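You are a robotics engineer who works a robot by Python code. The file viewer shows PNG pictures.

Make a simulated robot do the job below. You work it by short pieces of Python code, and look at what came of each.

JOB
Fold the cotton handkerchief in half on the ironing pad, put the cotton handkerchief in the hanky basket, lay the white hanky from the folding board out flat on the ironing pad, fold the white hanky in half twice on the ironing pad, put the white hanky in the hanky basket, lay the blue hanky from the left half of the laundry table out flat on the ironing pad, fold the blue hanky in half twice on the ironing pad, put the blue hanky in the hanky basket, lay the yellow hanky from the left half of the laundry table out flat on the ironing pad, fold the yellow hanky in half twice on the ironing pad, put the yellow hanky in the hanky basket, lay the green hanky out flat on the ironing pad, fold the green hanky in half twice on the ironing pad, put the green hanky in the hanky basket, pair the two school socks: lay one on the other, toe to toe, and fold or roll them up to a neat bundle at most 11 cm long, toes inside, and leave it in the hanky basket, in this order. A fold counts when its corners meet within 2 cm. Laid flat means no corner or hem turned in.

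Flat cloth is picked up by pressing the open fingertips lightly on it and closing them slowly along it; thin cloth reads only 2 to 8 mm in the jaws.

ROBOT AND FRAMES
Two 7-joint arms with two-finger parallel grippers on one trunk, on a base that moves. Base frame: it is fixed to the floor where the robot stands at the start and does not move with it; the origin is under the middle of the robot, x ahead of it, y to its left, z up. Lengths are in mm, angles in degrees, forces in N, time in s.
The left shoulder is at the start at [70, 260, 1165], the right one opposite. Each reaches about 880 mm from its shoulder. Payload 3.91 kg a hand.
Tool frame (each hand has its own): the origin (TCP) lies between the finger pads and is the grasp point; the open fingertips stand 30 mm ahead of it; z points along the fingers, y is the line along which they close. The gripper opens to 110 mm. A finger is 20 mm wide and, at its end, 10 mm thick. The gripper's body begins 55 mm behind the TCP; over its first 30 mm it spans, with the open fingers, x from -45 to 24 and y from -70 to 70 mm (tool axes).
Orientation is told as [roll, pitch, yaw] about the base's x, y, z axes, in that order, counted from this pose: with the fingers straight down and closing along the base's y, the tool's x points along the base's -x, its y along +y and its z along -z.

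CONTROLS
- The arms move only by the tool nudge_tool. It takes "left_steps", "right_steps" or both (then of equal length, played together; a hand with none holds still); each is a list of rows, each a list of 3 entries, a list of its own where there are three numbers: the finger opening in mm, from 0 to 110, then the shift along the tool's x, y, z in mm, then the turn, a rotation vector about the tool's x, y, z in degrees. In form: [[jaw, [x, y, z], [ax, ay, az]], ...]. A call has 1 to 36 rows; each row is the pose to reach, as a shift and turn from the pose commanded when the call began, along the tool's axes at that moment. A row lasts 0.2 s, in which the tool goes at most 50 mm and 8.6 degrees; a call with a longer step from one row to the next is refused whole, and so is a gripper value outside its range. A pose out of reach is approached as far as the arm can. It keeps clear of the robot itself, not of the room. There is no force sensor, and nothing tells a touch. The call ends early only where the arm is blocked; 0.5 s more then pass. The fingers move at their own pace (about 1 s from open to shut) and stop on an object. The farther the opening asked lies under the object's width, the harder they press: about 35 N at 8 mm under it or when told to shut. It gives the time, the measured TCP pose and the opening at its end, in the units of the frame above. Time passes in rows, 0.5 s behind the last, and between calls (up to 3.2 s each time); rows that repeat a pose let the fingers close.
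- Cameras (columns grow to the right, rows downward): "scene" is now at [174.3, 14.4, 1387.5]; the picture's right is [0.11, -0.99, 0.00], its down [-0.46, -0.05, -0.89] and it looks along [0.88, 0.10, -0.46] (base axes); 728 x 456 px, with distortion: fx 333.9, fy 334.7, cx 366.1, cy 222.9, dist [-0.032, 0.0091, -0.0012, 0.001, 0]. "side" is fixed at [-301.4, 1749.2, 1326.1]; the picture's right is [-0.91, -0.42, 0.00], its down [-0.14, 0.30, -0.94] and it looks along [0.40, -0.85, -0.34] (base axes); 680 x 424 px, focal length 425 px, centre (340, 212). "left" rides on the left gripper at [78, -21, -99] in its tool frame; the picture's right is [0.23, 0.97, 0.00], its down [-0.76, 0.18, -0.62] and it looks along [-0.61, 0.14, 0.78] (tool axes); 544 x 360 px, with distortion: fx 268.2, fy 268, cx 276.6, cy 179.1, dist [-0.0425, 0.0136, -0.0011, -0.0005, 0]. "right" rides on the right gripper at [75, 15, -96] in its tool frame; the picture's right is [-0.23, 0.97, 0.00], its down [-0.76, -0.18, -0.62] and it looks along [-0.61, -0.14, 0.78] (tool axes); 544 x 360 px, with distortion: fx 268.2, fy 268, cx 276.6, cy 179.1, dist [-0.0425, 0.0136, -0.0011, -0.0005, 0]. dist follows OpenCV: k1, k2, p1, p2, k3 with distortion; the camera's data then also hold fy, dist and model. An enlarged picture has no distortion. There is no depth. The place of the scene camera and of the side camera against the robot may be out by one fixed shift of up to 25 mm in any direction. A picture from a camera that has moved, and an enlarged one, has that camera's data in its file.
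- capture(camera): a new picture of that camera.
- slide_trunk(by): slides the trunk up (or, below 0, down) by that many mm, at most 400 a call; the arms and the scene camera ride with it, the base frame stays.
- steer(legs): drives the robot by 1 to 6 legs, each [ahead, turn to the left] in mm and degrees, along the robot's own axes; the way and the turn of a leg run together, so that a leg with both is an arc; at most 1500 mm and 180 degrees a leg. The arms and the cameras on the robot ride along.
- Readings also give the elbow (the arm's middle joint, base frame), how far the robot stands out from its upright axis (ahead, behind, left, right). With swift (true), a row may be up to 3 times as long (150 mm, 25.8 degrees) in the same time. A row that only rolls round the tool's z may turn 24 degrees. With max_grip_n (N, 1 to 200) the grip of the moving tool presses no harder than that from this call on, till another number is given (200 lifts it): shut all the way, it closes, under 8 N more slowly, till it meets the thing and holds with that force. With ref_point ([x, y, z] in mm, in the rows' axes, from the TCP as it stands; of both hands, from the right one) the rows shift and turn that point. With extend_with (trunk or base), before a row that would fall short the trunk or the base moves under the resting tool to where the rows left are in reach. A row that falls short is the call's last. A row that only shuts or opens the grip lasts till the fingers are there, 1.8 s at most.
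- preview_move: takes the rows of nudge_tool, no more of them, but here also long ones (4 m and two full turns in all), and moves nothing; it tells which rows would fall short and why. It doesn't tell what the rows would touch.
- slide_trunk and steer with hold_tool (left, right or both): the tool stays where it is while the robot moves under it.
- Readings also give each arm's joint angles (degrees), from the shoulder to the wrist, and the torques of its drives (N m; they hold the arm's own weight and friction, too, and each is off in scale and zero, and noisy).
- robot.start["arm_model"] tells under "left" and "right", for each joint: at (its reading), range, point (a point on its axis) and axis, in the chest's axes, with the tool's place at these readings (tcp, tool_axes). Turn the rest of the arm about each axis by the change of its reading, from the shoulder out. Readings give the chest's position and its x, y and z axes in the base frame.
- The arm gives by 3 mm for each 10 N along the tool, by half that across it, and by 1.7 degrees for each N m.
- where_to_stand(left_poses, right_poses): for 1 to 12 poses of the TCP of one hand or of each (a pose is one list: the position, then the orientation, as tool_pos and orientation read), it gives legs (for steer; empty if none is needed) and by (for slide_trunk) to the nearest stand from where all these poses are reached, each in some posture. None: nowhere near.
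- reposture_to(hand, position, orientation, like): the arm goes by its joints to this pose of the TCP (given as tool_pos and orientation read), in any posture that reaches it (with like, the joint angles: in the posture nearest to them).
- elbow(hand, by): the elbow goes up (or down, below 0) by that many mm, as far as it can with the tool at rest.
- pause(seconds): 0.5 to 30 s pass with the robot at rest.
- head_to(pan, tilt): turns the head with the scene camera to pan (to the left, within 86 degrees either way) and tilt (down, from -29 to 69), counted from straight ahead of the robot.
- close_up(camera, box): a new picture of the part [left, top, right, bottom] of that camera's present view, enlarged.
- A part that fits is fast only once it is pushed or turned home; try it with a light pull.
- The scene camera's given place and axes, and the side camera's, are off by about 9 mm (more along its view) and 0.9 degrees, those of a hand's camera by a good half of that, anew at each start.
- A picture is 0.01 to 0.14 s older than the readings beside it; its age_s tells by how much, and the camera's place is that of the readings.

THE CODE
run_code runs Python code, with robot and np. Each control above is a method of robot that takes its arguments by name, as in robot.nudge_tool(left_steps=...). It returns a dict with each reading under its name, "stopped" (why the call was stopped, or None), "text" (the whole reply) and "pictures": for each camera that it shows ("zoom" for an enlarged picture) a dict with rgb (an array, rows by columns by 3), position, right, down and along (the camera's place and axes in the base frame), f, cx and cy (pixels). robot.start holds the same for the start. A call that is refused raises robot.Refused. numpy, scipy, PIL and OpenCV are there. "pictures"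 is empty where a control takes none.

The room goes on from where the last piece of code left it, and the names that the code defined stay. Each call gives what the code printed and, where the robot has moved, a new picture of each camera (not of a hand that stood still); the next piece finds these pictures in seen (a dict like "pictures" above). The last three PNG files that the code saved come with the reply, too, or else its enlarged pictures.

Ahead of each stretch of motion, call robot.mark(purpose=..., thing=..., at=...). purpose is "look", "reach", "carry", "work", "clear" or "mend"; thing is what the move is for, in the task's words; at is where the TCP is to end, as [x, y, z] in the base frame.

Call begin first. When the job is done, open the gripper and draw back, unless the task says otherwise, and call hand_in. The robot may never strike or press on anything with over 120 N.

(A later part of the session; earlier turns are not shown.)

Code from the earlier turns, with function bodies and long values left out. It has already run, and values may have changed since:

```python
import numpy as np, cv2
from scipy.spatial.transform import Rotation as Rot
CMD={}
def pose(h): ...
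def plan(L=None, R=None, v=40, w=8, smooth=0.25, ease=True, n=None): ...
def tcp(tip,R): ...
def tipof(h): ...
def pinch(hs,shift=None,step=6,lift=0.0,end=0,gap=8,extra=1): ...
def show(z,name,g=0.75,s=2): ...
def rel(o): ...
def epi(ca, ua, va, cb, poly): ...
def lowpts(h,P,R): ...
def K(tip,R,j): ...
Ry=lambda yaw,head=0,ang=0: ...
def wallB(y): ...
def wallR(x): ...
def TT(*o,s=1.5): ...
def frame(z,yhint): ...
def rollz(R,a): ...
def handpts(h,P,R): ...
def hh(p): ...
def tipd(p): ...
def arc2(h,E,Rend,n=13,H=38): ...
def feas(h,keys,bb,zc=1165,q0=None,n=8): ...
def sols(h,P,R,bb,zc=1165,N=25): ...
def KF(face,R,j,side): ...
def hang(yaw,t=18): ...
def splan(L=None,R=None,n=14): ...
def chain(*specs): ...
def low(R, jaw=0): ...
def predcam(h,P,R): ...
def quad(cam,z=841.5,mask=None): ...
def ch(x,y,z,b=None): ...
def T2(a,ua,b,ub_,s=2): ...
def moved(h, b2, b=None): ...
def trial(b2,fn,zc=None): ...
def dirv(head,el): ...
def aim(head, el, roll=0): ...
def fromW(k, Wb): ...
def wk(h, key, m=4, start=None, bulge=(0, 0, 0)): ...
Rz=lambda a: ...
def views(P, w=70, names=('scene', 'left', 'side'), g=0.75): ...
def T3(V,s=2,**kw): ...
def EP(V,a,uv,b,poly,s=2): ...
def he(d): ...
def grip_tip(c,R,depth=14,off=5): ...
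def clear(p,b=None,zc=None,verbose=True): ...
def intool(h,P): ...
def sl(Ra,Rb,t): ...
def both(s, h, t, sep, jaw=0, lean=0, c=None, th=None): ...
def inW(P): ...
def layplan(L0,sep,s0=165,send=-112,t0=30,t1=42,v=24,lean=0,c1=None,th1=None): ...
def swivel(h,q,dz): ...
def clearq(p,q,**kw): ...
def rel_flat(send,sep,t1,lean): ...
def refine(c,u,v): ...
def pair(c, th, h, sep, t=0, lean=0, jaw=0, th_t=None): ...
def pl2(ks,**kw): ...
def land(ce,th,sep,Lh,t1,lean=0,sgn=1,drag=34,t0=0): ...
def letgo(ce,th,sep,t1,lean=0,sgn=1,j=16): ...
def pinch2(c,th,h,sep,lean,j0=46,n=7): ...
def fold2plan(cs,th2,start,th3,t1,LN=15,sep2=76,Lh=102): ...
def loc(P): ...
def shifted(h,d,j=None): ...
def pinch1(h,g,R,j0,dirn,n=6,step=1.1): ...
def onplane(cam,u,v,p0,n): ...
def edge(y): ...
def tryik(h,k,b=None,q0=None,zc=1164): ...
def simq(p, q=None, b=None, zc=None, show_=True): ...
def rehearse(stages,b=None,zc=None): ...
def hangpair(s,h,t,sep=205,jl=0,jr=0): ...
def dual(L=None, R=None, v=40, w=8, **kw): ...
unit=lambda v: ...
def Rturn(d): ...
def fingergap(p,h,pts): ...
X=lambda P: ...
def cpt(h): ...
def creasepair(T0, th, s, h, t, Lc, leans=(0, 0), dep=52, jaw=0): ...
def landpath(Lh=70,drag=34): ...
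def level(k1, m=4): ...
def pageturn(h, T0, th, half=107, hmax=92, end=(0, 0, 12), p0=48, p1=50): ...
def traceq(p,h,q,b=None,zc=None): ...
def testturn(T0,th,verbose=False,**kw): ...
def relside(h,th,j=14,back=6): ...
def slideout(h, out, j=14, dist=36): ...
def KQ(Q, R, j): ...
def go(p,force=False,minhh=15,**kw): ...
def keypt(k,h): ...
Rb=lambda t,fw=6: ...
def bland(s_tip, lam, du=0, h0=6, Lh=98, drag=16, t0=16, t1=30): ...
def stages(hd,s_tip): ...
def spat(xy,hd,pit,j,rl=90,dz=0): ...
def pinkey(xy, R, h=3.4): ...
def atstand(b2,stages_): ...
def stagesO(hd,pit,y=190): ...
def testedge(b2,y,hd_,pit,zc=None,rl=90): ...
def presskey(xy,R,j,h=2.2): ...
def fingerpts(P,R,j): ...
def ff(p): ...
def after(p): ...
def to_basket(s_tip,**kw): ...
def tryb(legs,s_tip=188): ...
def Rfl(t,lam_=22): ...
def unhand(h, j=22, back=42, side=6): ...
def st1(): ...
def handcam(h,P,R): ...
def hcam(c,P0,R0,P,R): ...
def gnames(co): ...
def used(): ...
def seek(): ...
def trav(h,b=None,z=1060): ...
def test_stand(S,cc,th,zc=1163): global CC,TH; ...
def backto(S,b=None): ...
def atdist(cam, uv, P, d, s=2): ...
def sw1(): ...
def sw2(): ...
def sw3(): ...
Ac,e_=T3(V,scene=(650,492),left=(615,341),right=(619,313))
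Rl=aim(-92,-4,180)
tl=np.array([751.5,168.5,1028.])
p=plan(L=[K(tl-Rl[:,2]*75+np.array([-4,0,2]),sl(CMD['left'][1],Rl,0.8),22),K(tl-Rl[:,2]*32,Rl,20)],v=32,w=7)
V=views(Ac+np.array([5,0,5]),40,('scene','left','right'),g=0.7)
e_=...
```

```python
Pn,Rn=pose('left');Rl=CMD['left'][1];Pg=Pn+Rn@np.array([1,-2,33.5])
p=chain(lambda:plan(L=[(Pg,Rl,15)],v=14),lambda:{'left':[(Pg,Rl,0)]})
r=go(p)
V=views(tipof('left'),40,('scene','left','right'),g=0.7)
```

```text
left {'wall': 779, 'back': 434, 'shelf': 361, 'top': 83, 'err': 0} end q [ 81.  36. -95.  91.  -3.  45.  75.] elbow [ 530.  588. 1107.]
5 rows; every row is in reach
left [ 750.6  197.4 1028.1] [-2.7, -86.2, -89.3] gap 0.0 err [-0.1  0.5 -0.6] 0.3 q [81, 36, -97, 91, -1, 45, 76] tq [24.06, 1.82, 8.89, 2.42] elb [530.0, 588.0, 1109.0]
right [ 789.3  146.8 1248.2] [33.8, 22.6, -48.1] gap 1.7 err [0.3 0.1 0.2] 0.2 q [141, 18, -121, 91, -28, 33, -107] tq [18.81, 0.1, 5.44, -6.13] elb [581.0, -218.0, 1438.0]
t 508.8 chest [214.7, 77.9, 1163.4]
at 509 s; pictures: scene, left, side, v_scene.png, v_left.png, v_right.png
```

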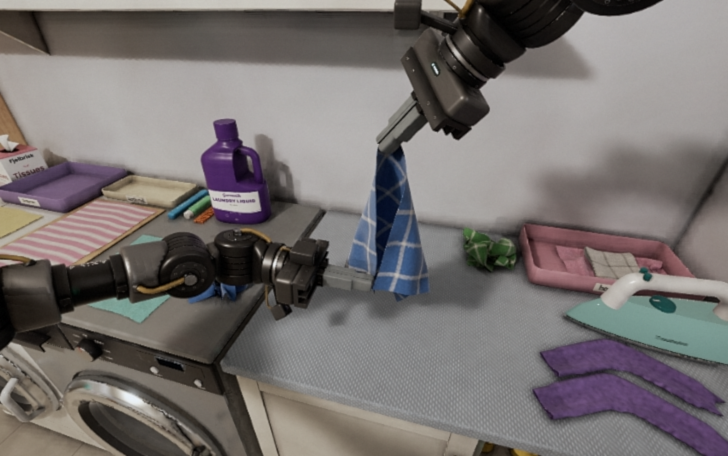

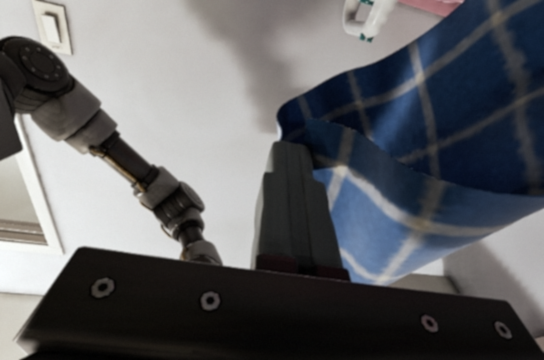

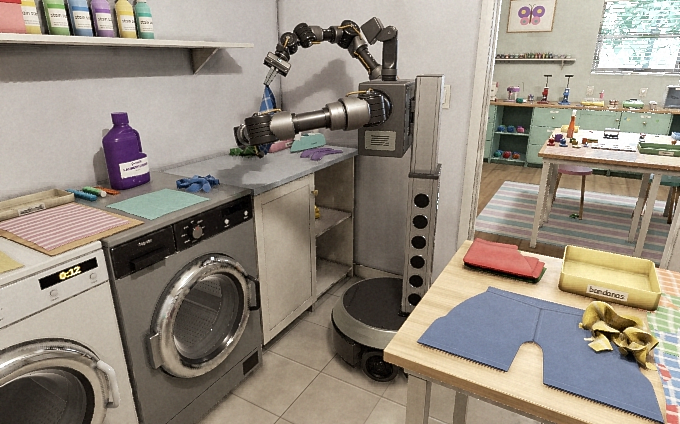

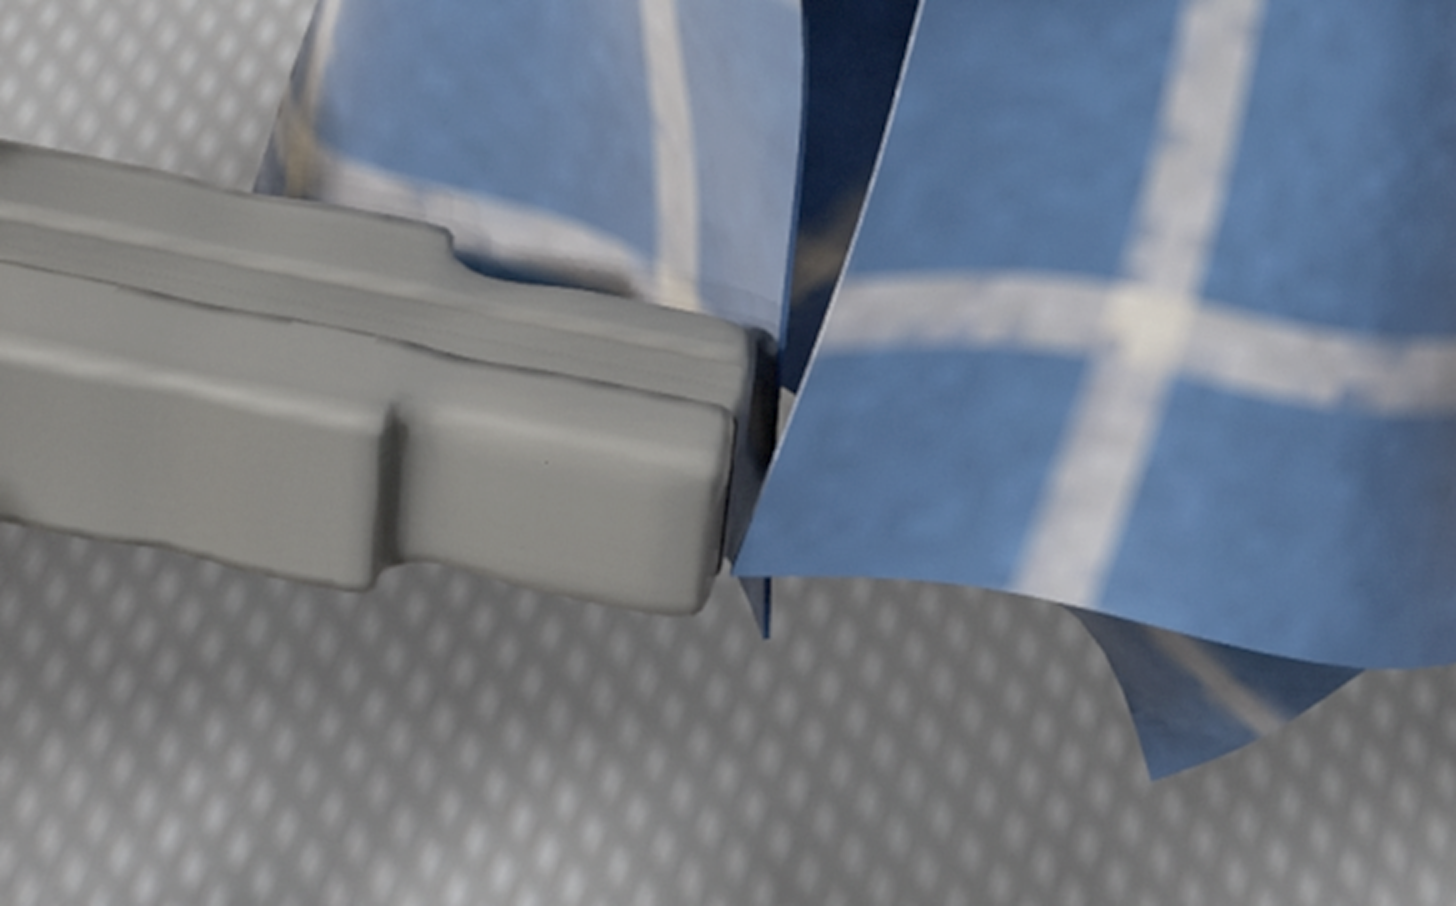

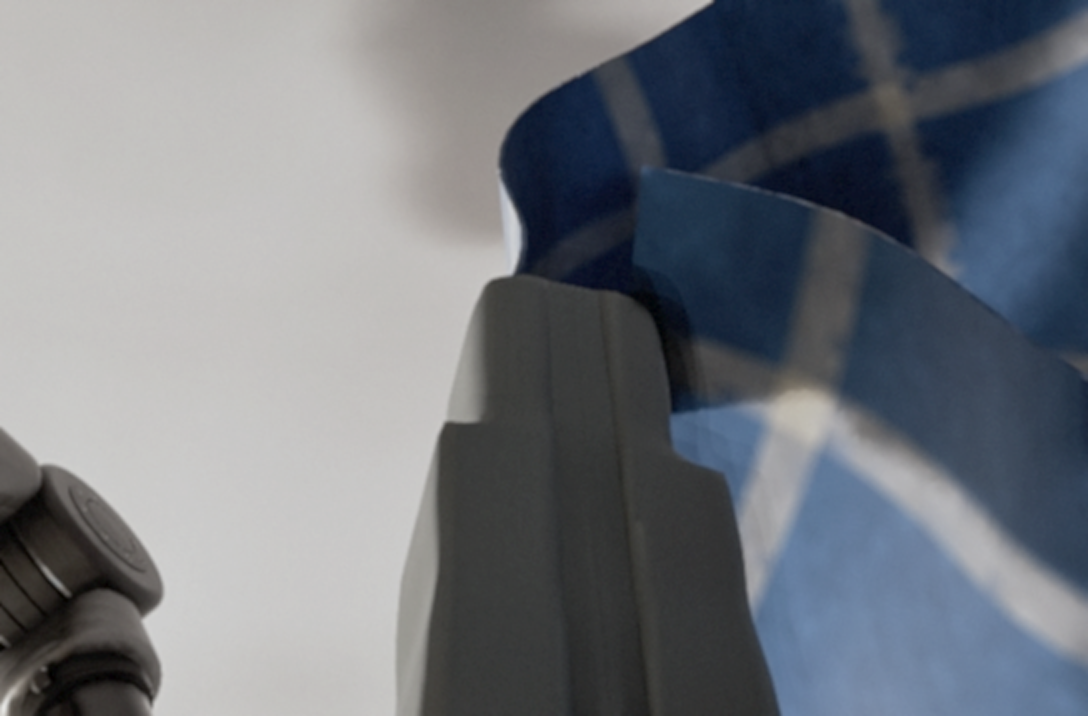

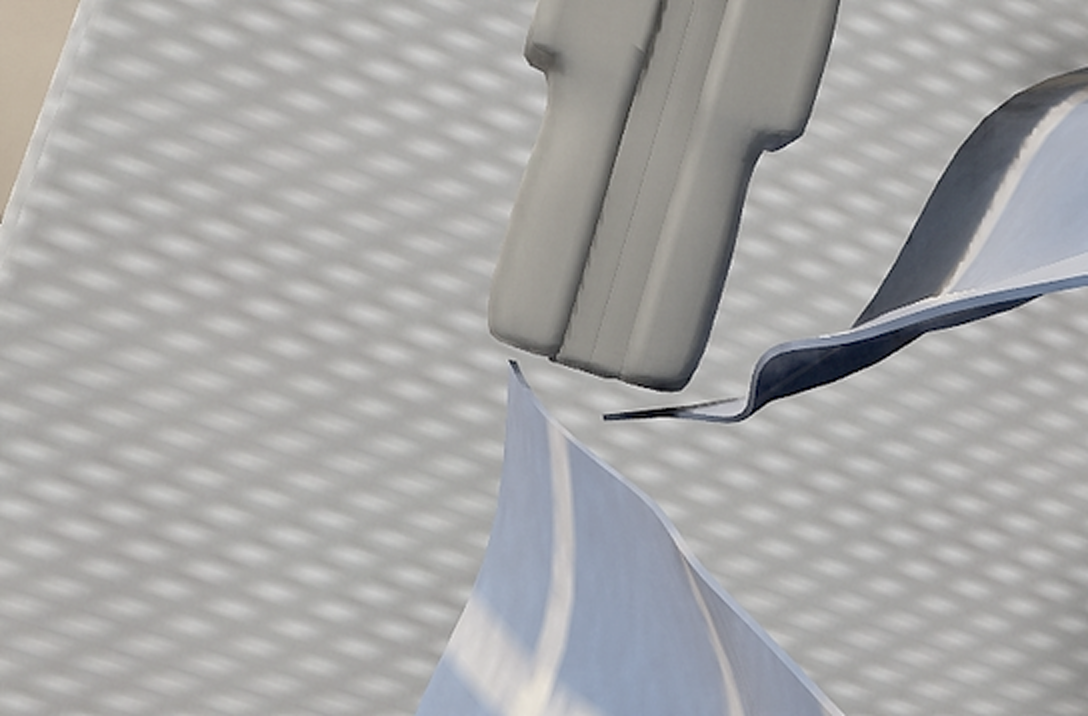

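```python
robot.mark(purpose='mend',thing='blue hanky',at=[748,200,1028])
P_,Rl=CMD['left']
r=go({'left':[(P_-Rl[:,2]*8,Rl,0),(P_-Rl[:,2]*16-Rl[:,1]*3,Rl,20)]})
V=views(tipof('left')+Rl[:,2]*12,40,('scene','left','right'),g=0.7)
```

```text
left {'wall': 787, 'back': 434, 'shelf': 363, 'top': 84, 'err': 0} end q [ 81.  37. -97.  91.  -1.  46.  76.] elbow [ 523.  598. 1112.]
2 rows; every row is in reach
left [ 748.3  213.1 1029.7] [-3.0, -86.2, -89.1] gap 20.0 err [ 0.1  0.1 -0.1] 0.3 q [81, 38, -96, 91, -2, 46, 76] tq [23.86, 0.82, 9.17, 1.57] elb [522.0, 598.0, 1111.0]
right [ 789.4  146.7 1248.2] [33.8, 22.7, -48.1] gap 1.7 err [0.4 0.  0.2] 0.1 q [141, 18, -121, 91, -28, 33, -107] tq [18.9, 0.46, 5.78, -6.23] elb [581.0, -218.0, 1438.0]
t 510.3 chest [214.8, 77.8, 1163.4]
at 512 s; pictures: scene, left, side, v_scene.png, v_left.png, v_right.png
```

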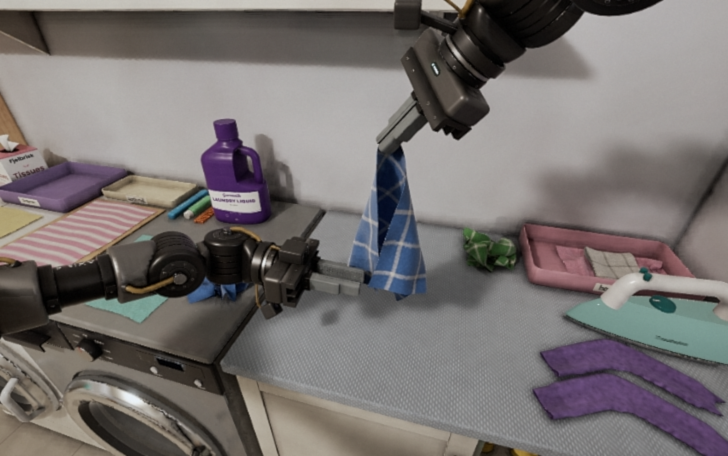

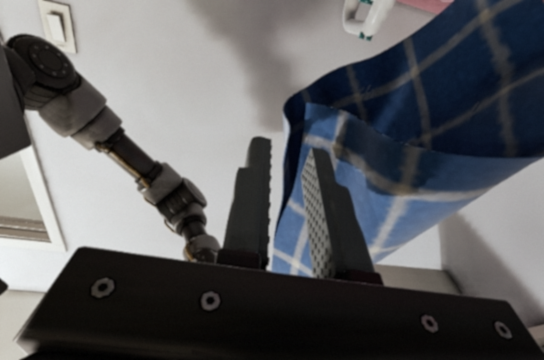

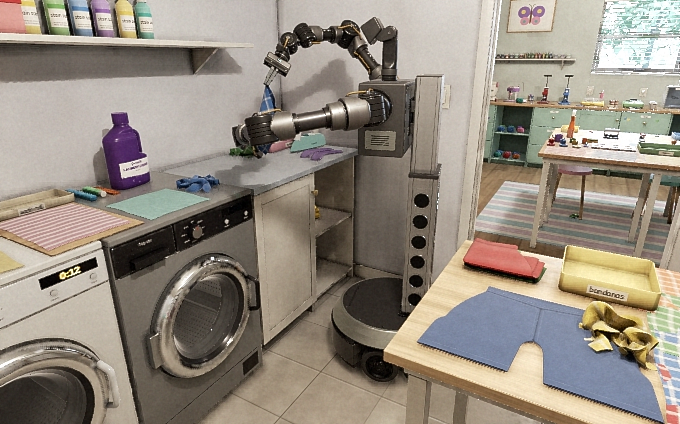

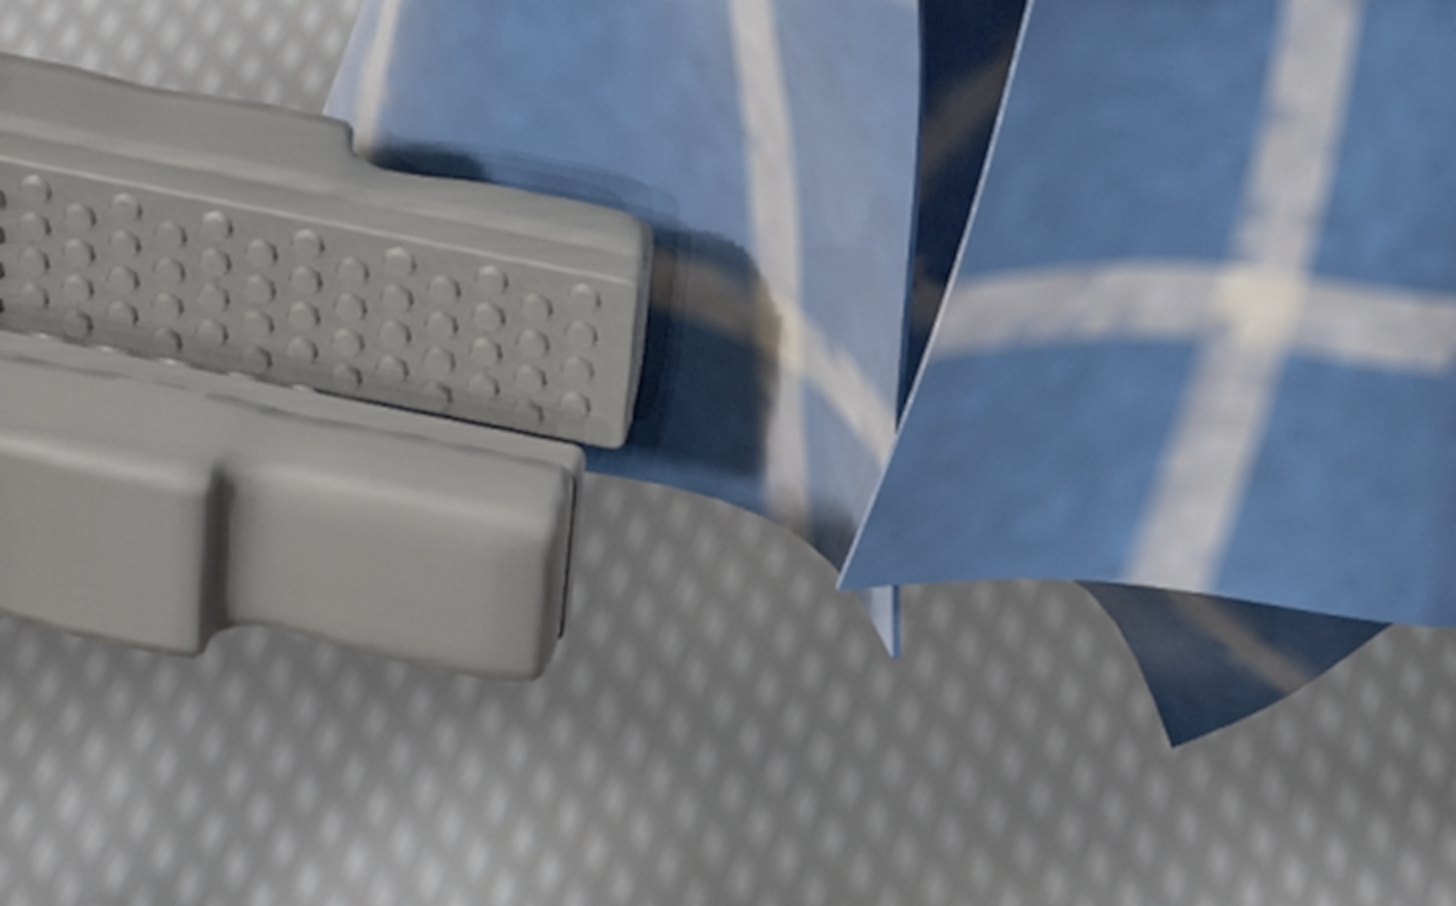

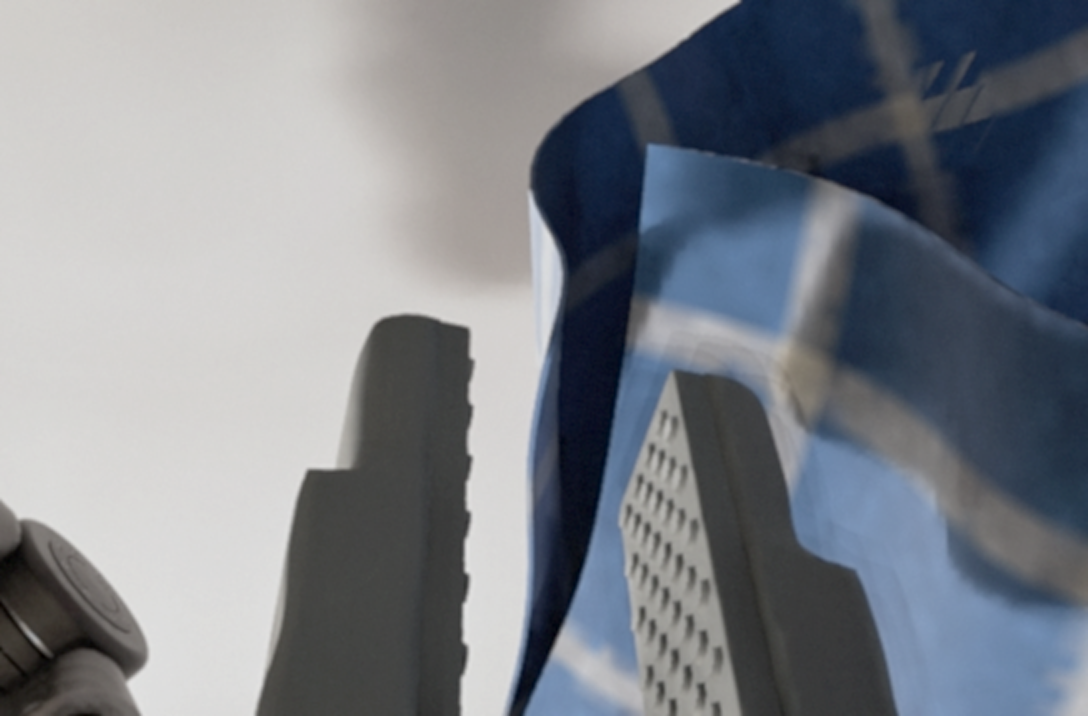

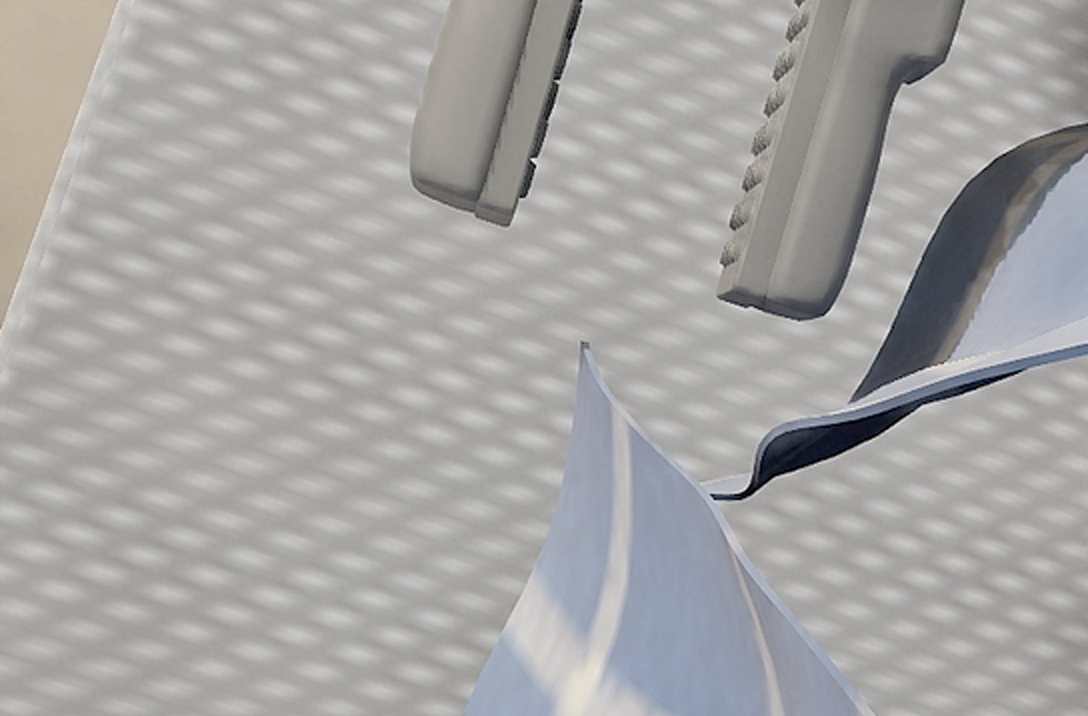

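```python
for nm,kw in[('A',dict(scene=(838,587),left=(564,300))),('x25',dict(scene=(1260,305),left=(541,330))),('D',dict(scene=(896,657),left=(648,145)))]:
    q_,e_=T3(V,**kw);print(nm,q_,e_,intool('left',q_))
    if nm=='A': at_=intool('left',q_)
Pn,Rn=pose('left');Pg=Pn+Rn@np.array([at_[0]-6,at_[1]-4,at_[2]-30+16])
r=go(plan(L=[(Pg,Rl,20)],v=14))
V=views(tipof('left'),40,('scene','left','right'),g=0.7)
```

```text
A [ 745.7  163.  1019.4] [3.4, 3.4] [ 7.  -0.7 50.7]
x25 [ 751.9  127.  1045.3] [1.7, 1.7] [-21.3   6.7  84.7]
D [ 752.   157.6 1003.3] [1.3, 1.3] [22.7  5.8 57. ]
left {'wall': 758, 'back': 438, 'shelf': 365, 'top': 81, 'err': 0} end q [ 81.  34. -97.  93.  -1.  41.  75.] elbow [ 535.  582. 1107.]
4 rows; every row is in reach
left [ 742.4  177.1 1025.8] [-2.8, -86.2, -89.3] gap 20.0 err [ 0.1  0.4 -0.5] 0.3 q [80, 34, -96, 93, -2, 41, 75] tq [24.17, 1.51, 10.19, 2.06] elb [534.0, 582.0, 1104.0]
right [ 789.3  146.7 1248.2] [33.8, 22.7, -48.1] gap 1.7 err [0.3 0.  0.2] 0.1 q [141, 18, -121, 91, -28, 33, -107] tq [18.82, 0.37, 5.69, -6.51] elb [581.0, -218.0, 1438.0]
t 513.0 chest [214.8, 77.8, 1163.4]
at 515 s; pictures: scene, left, side, v_scene.png, v_left.png, v_right.png
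```

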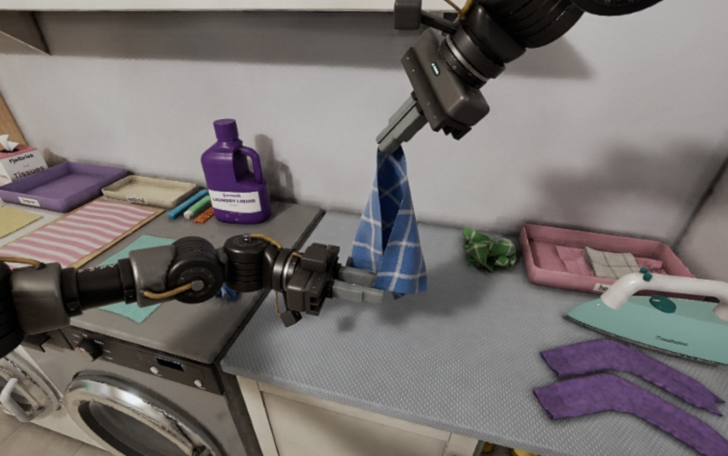

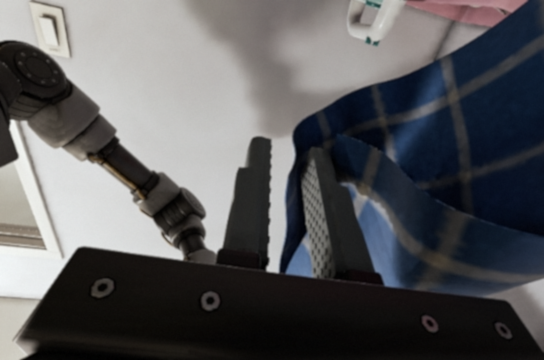

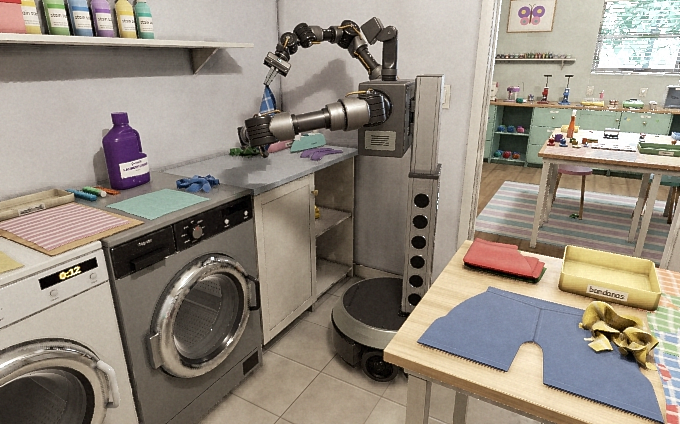

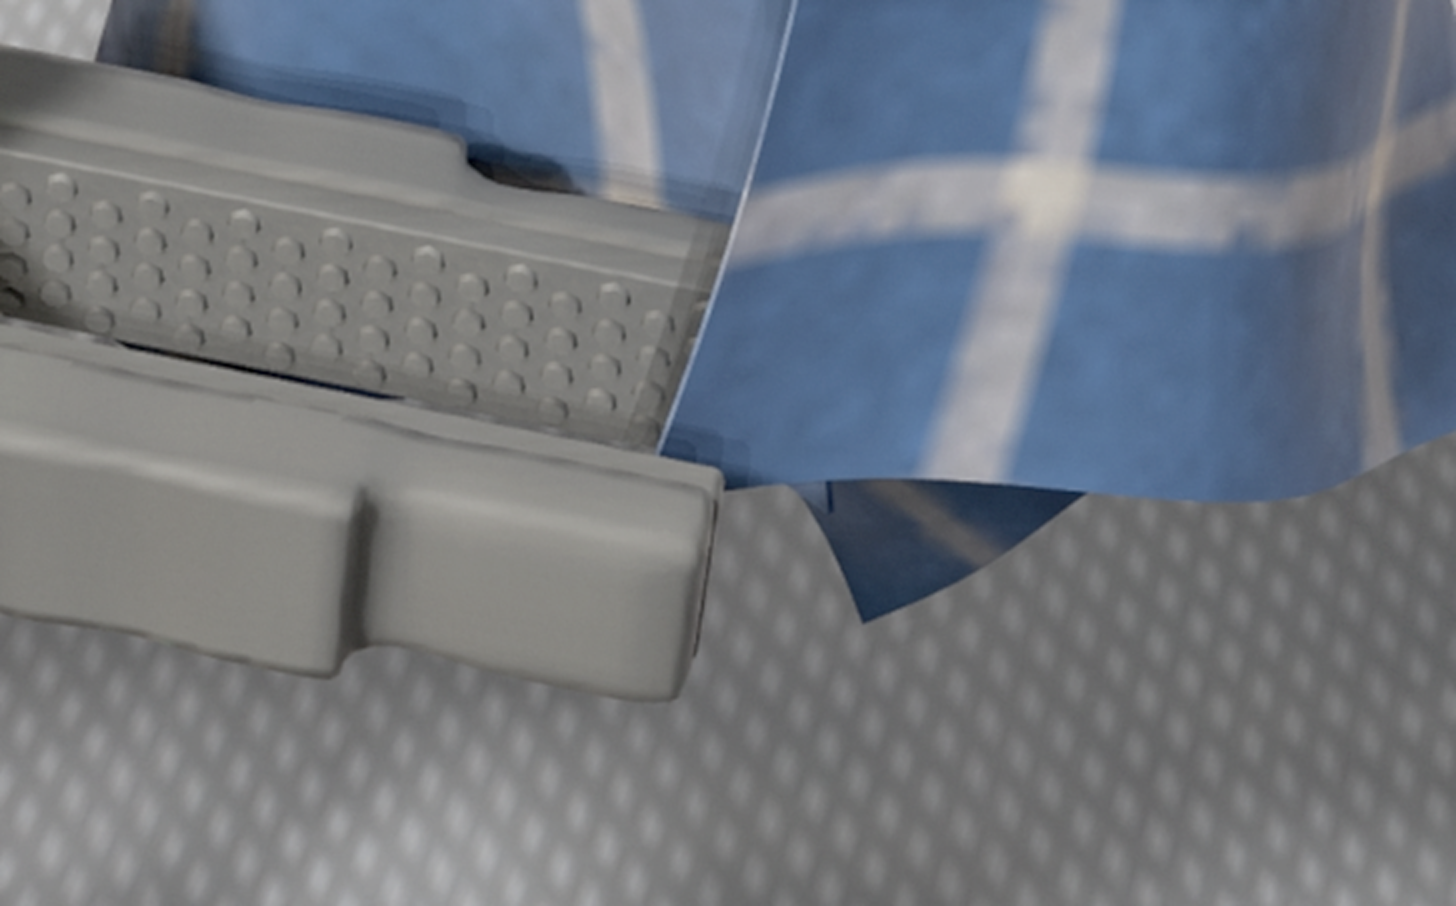

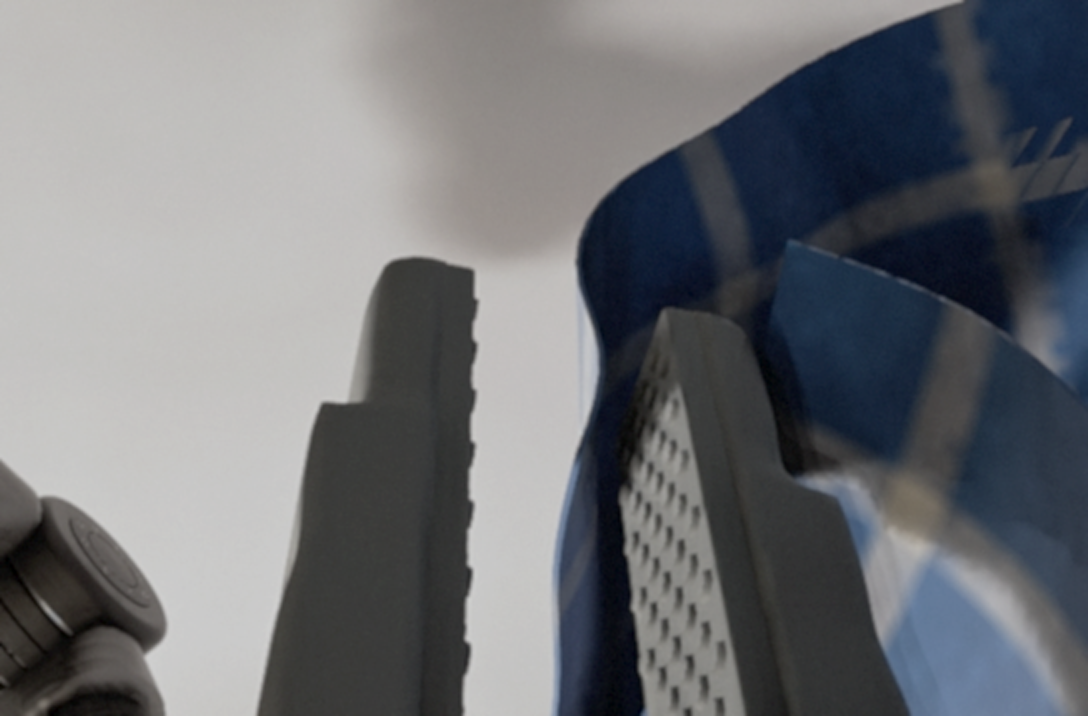

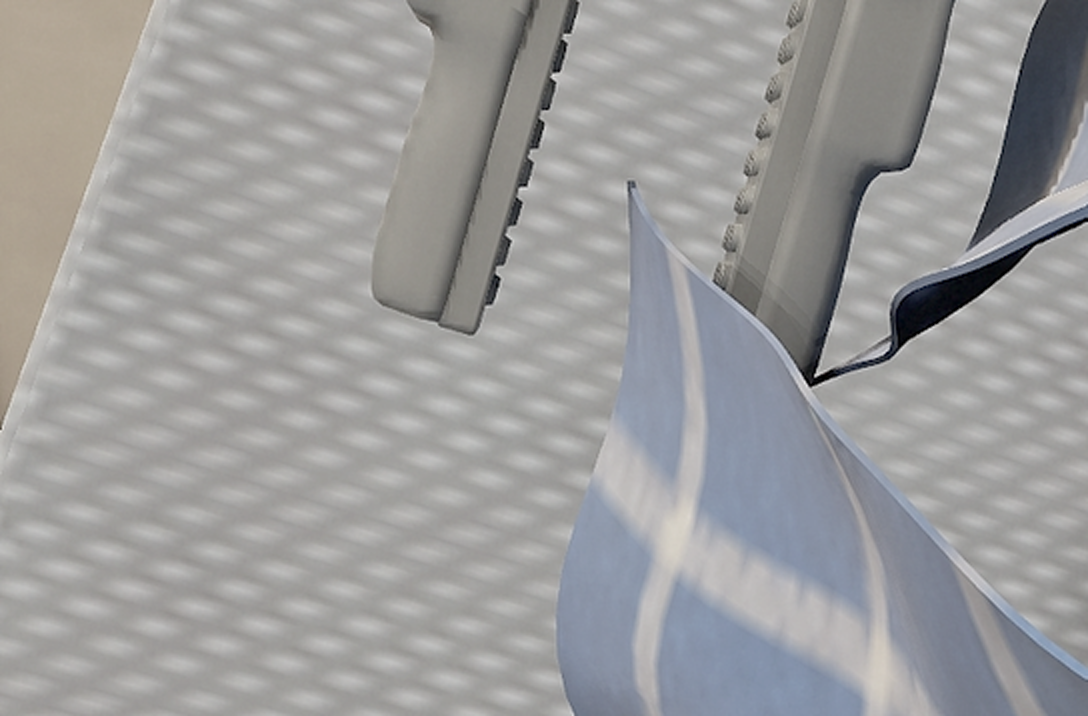

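```python
P_,Rl=CMD['left']
r=go({'left':[(P_+Rl[:,2]*2+Rl[:,1]*1,Rl,20),(P_+Rl[:,2]*2+Rl[:,1]*1,Rl,0)]})
V=views(tipof('left'),40,('scene','right'),g=0.7)
```

```text
left {'wall': 756, 'back': 439, 'shelf': 369, 'top': 81, 'err': 0} end q [ 80.  34. -96.  93.  -2.  41.  75.] elbow [ 536.  580. 1105.]
2 rows; every row is in reach
left [ 743.6  174.8 1026.1] [2.9, -86.1, -94.9] gap 1.6 err [ 0.4  0.1 -0.1] 0.2 q [80, 34, -96, 93, -2, 41, 75] tq [24.11, 0.38, 9.0, 1.92] elb [536.0, 580.0, 1104.0]
right [ 789.3  146.8 1248.2] [33.8, 22.6, -48.1] gap 1.7 err [0.3 0.1 0.2] 0.2 q [141, 18, -121, 91, -28, 33, -107] tq [19.28, 0.56, 5.81, -6.51] elb [581.0, -218.0, 1438.0]
t 516.5 chest [214.7, 77.9, 1163.4]
at 517 s; pictures: scene, left, side, v_scene.png, v_right.png
```

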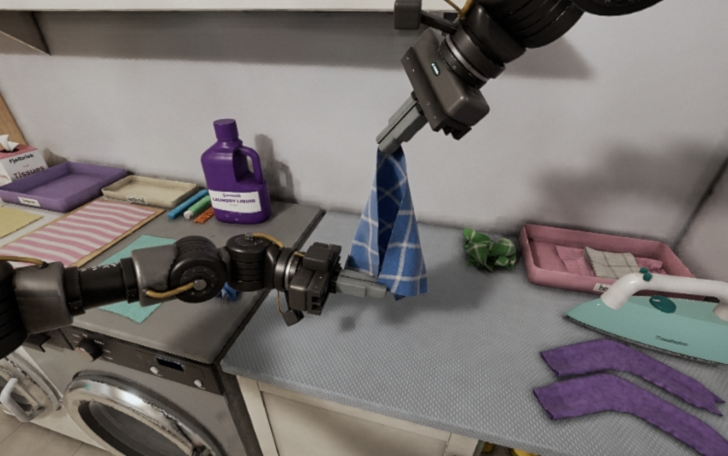

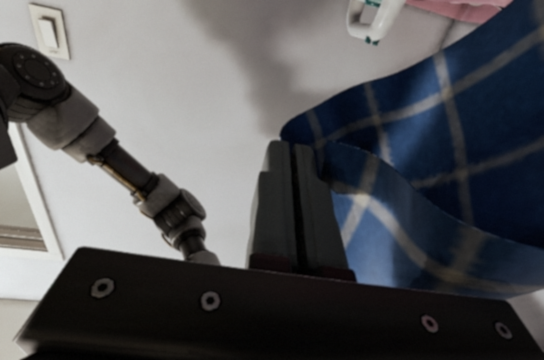

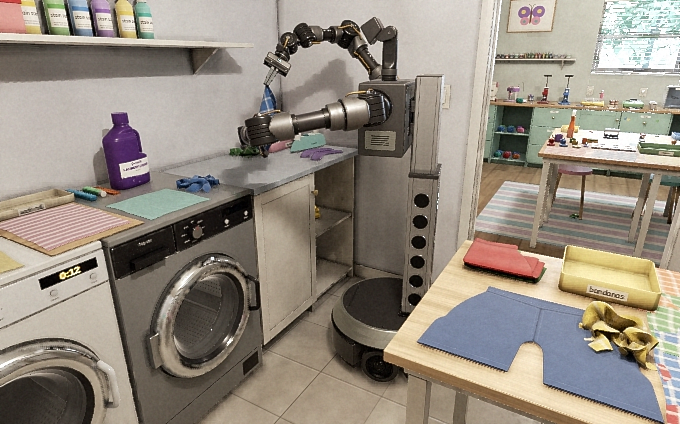

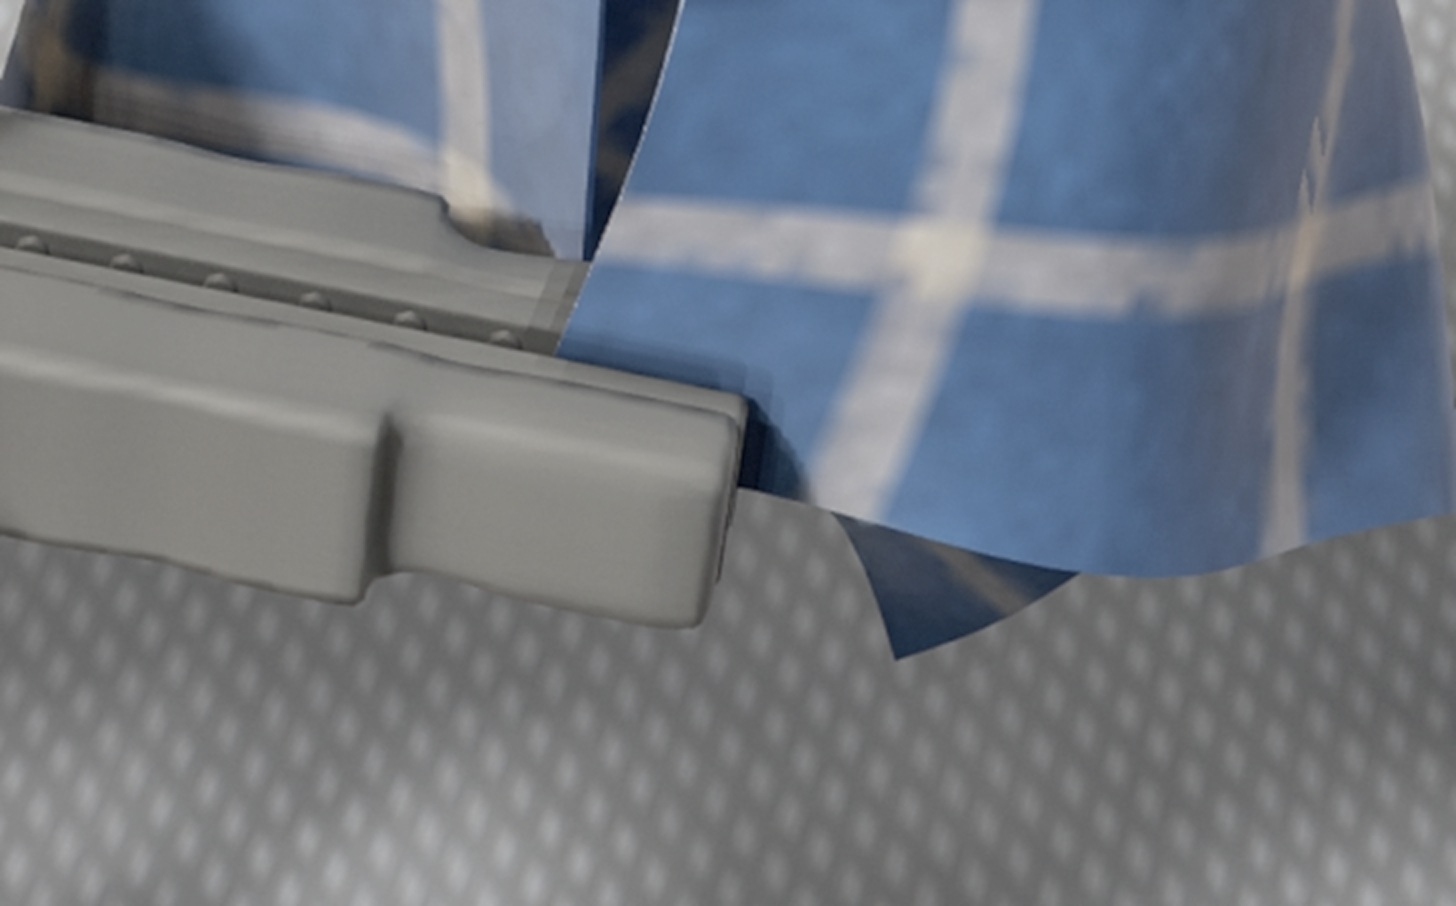

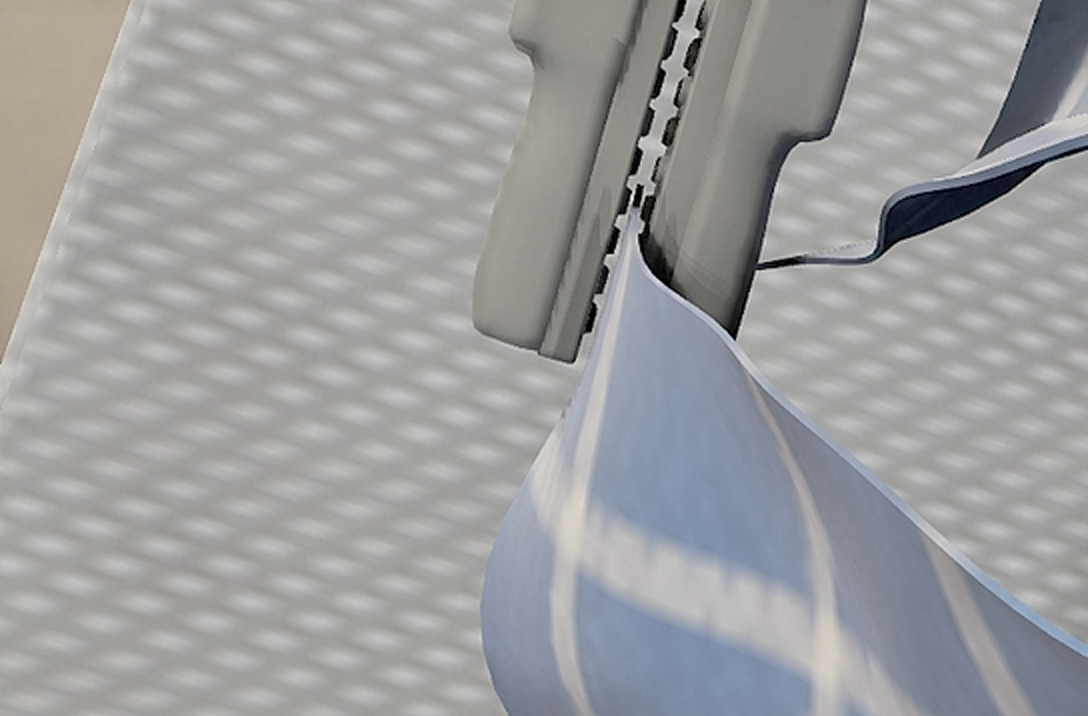

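```python
CC=np.array([816,140,0.]);TH=-2
kb=both(160,268,32,226)
def spread(): return plan(L=[K((765,230,1062),Ry(-92,-84,64),0),K((835,256,1098),Ry(-92,-55,40),0),kb[0]],
        R=[K((800,112,1215),Ry(232,42,29),0),K((850,56,1178),Ry(158,14,29),0),kb[1]],v=34,w=8.2)
p=spread();print([round(np.linalg.norm(a_[0]+30*a_[1][:,2]-b_[0]-30*b_[1][:,2])) for a_,b_ in zip(p['left'],p['right'])])
rehearse([('spread',spread),('lay',lambda:layplan(230,235,s0=160,send=-104,t0=32,t1=36,lean=5)),('rel',lambda:rel_flat(-104,235,36,5))])
```

```text
[205, 199, 194, 191, 189, 188, 189, 191, 193, 194, 195, 196, 198, 200, 203, 207, 210, 213, 214, 215, 215, 216, 218, 220, 223, 225, 226]
spread 27 rows, hh 126
left {'wall': 712, 'back': 260, 'shelf': 129, 'top': 86, 'err': 0} end q [ 120.   -8. -135.   44.  -48.   32.   56.] elbow [ 583.  322. 1331.]
right {'wall': 230, 'back': 250, 'shelf': 123, 'top': 299, 'err': 0} end q [ 121.    9. -116.   64.  -71.    8.   66.] elbow [ 656. -147. 1347.]
   left margin [47, 15, 12, 42, 36, 74, 97] err 0.4
   right margin [27, 32, 26, 50, 13, 83, 69] err 0.5
lay 17 rows, hh 132
left {'wall': 719, 'back': 267, 'shelf': 142, 'top': 68, 'err': 0} end q [ 108.   14. -132.  125.  -44.  -41.   88.] elbow [ 589.  469. 1260.]
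right {'wall': 250, 'back': 257, 'shelf': 137, 'top': 60, 'err': 0} end q [ 103.    2. -124.  133.  -82.  -39.  144.] elbow [ 691. -100. 1232.]
   left margin [48, 17, 15, 19, 36, 74, 84] err 0.1
   right margin [49, 25, 23, 11, 2, 76, 28] err 0.3
rel 10 rows, hh 160
right {'wall': 212, 'back': 366, 'shelf': 241, 'top': 62, 'err': 0} end q [ 109.   23. -112.   96.  -69.   12.   84.] elbow [ 682. -232. 1272.]
left {'wall': 750, 'back': 379, 'shelf': 272, 'top': 74, 'err': 0} end q [ 115.    7. -131.   79.  -50.   28.   65.] elbow [ 588.  421. 1303.]
   right margin [61, 25, 21, 6, 0, 74, 24] err 0.4
   left margin [54, 30, 14, 16, 34, 74, 84] err 0.2
at 517 s; pictures: none, as the robot has not moved
```

```python
robot.mark(purpose='work',thing='blue hanky',at=[960,248,1133])
r=go(spread())
V=views(np.array([975,135,1000.]),170,('scene','side'),g=0.7)
```

```text
left {'wall': 712, 'back': 260, 'shelf': 129, 'top': 86, 'err': 0} end q [ 120.   -8. -135.   44.  -48.   32.   56.] elbow [ 583.  322. 1331.]
right {'wall': 230, 'back': 250, 'shelf': 123, 'top': 299, 'err': 0} end q [ 121.    9. -116.   64.  -71.    8.   66.] elbow [ 656. -147. 1347.]
27 rows; right hand would fall short: row 23, 24, 25, 26, 27 (row 23: joint 3, 7 at its end (1 is at the shoulder); short by 7.0 mm and 128.0 degrees; another posture of the arm reaches the last pose; with extend_with the robot looks for a place from which the rows are in reach)
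Traceback (most recent call last):
  File "code338", line 2, in <module>
    r=go(spread())
  File "code243", line 9, in go
    return _go(p,force,**kw)
  File "code51", line 24, in go
    raise RuntimeError('not played')
RuntimeError: not played
at 517 s; pictures: scene, side
```

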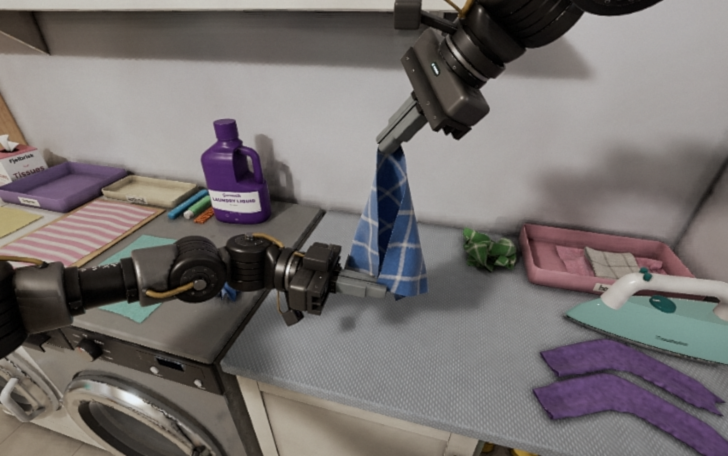

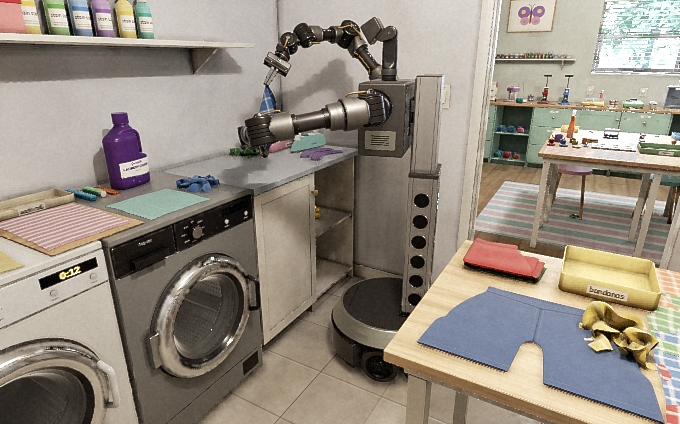

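```python
def torows(h,poses,c=None):
    Pc,Rc=c or CMD[h];out=[];last=np.zeros(3)
    for P,R,j in poses:
        w=np.degrees(Rot.from_matrix(Rc.T@R).as_rotvec());a_=np.linalg.norm(w)
        if a_>90:
            w2=w*(a_-360)/a_
            if np.linalg.norm(w2-last)<np.linalg.norm(w-last): w=w2
        last=w
        out.append([float(round(j,1)),[float(x) for x in np.round(Rc.T@(P-Pc),2)],[float(x) for x in np.round(w,3)]])
    return out
p=spread();print([x[2] for x in torows('right',p['right'])][19:])
r=go(p)
V=views(np.array([975,135,1000.]),170,('scene','side'),g=0.7)
```

```text
[[-47.24, -12.244, 149.243], [-51.281, -9.098, 156.262], [-55.421, -5.631, 163.156], [-59.666, -1.845, 169.917], [-64.026, 2.289, 176.527], [-68.51, 6.809, 182.962], [-72.152, 10.687, 187.908], [-73.708, 12.401, 189.942]]
left {'wall': 712, 'back': 260, 'shelf': 129, 'top': 86, 'err': 0} end q [ 120.   -8. -135.   44.  -48.   32.   56.] elbow [ 583.  322. 1331.]
right {'wall': 230, 'back': 250, 'shelf': 123, 'top': 299, 'err': 0} end q [ 121.    9. -116.   64.  -71.    8.   66.] elbow [ 656. -147. 1347.]
27 rows; every row is in reach
left [ 964.2  248.  1133.5] [31.9, 0.1, -92.0] gap 1.7 err [0.2 0.1 0.1] 0.1 q [118, -8, -130, 41, -54, 30, 50] tq [27.81, 5.01, 3.23, -5.0] elb [587.0, 321.0, 1323.0]
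right [ 956.1   22.  1133.9] [-32.2, -0.1, 88.0] gap 1.7 err [ 0.  -0.   0.5] 0.2 q [121, 9, -116, 64, -71, 7, 66] tq [24.39, 0.83, 4.86, -4.61] elb [656.0, -148.0, 1347.0]
t 522.8 chest [214.5, 77.9, 1164.3]
at 524 s; pictures: scene, right, left, side, v_scene.png, v_side.png
```

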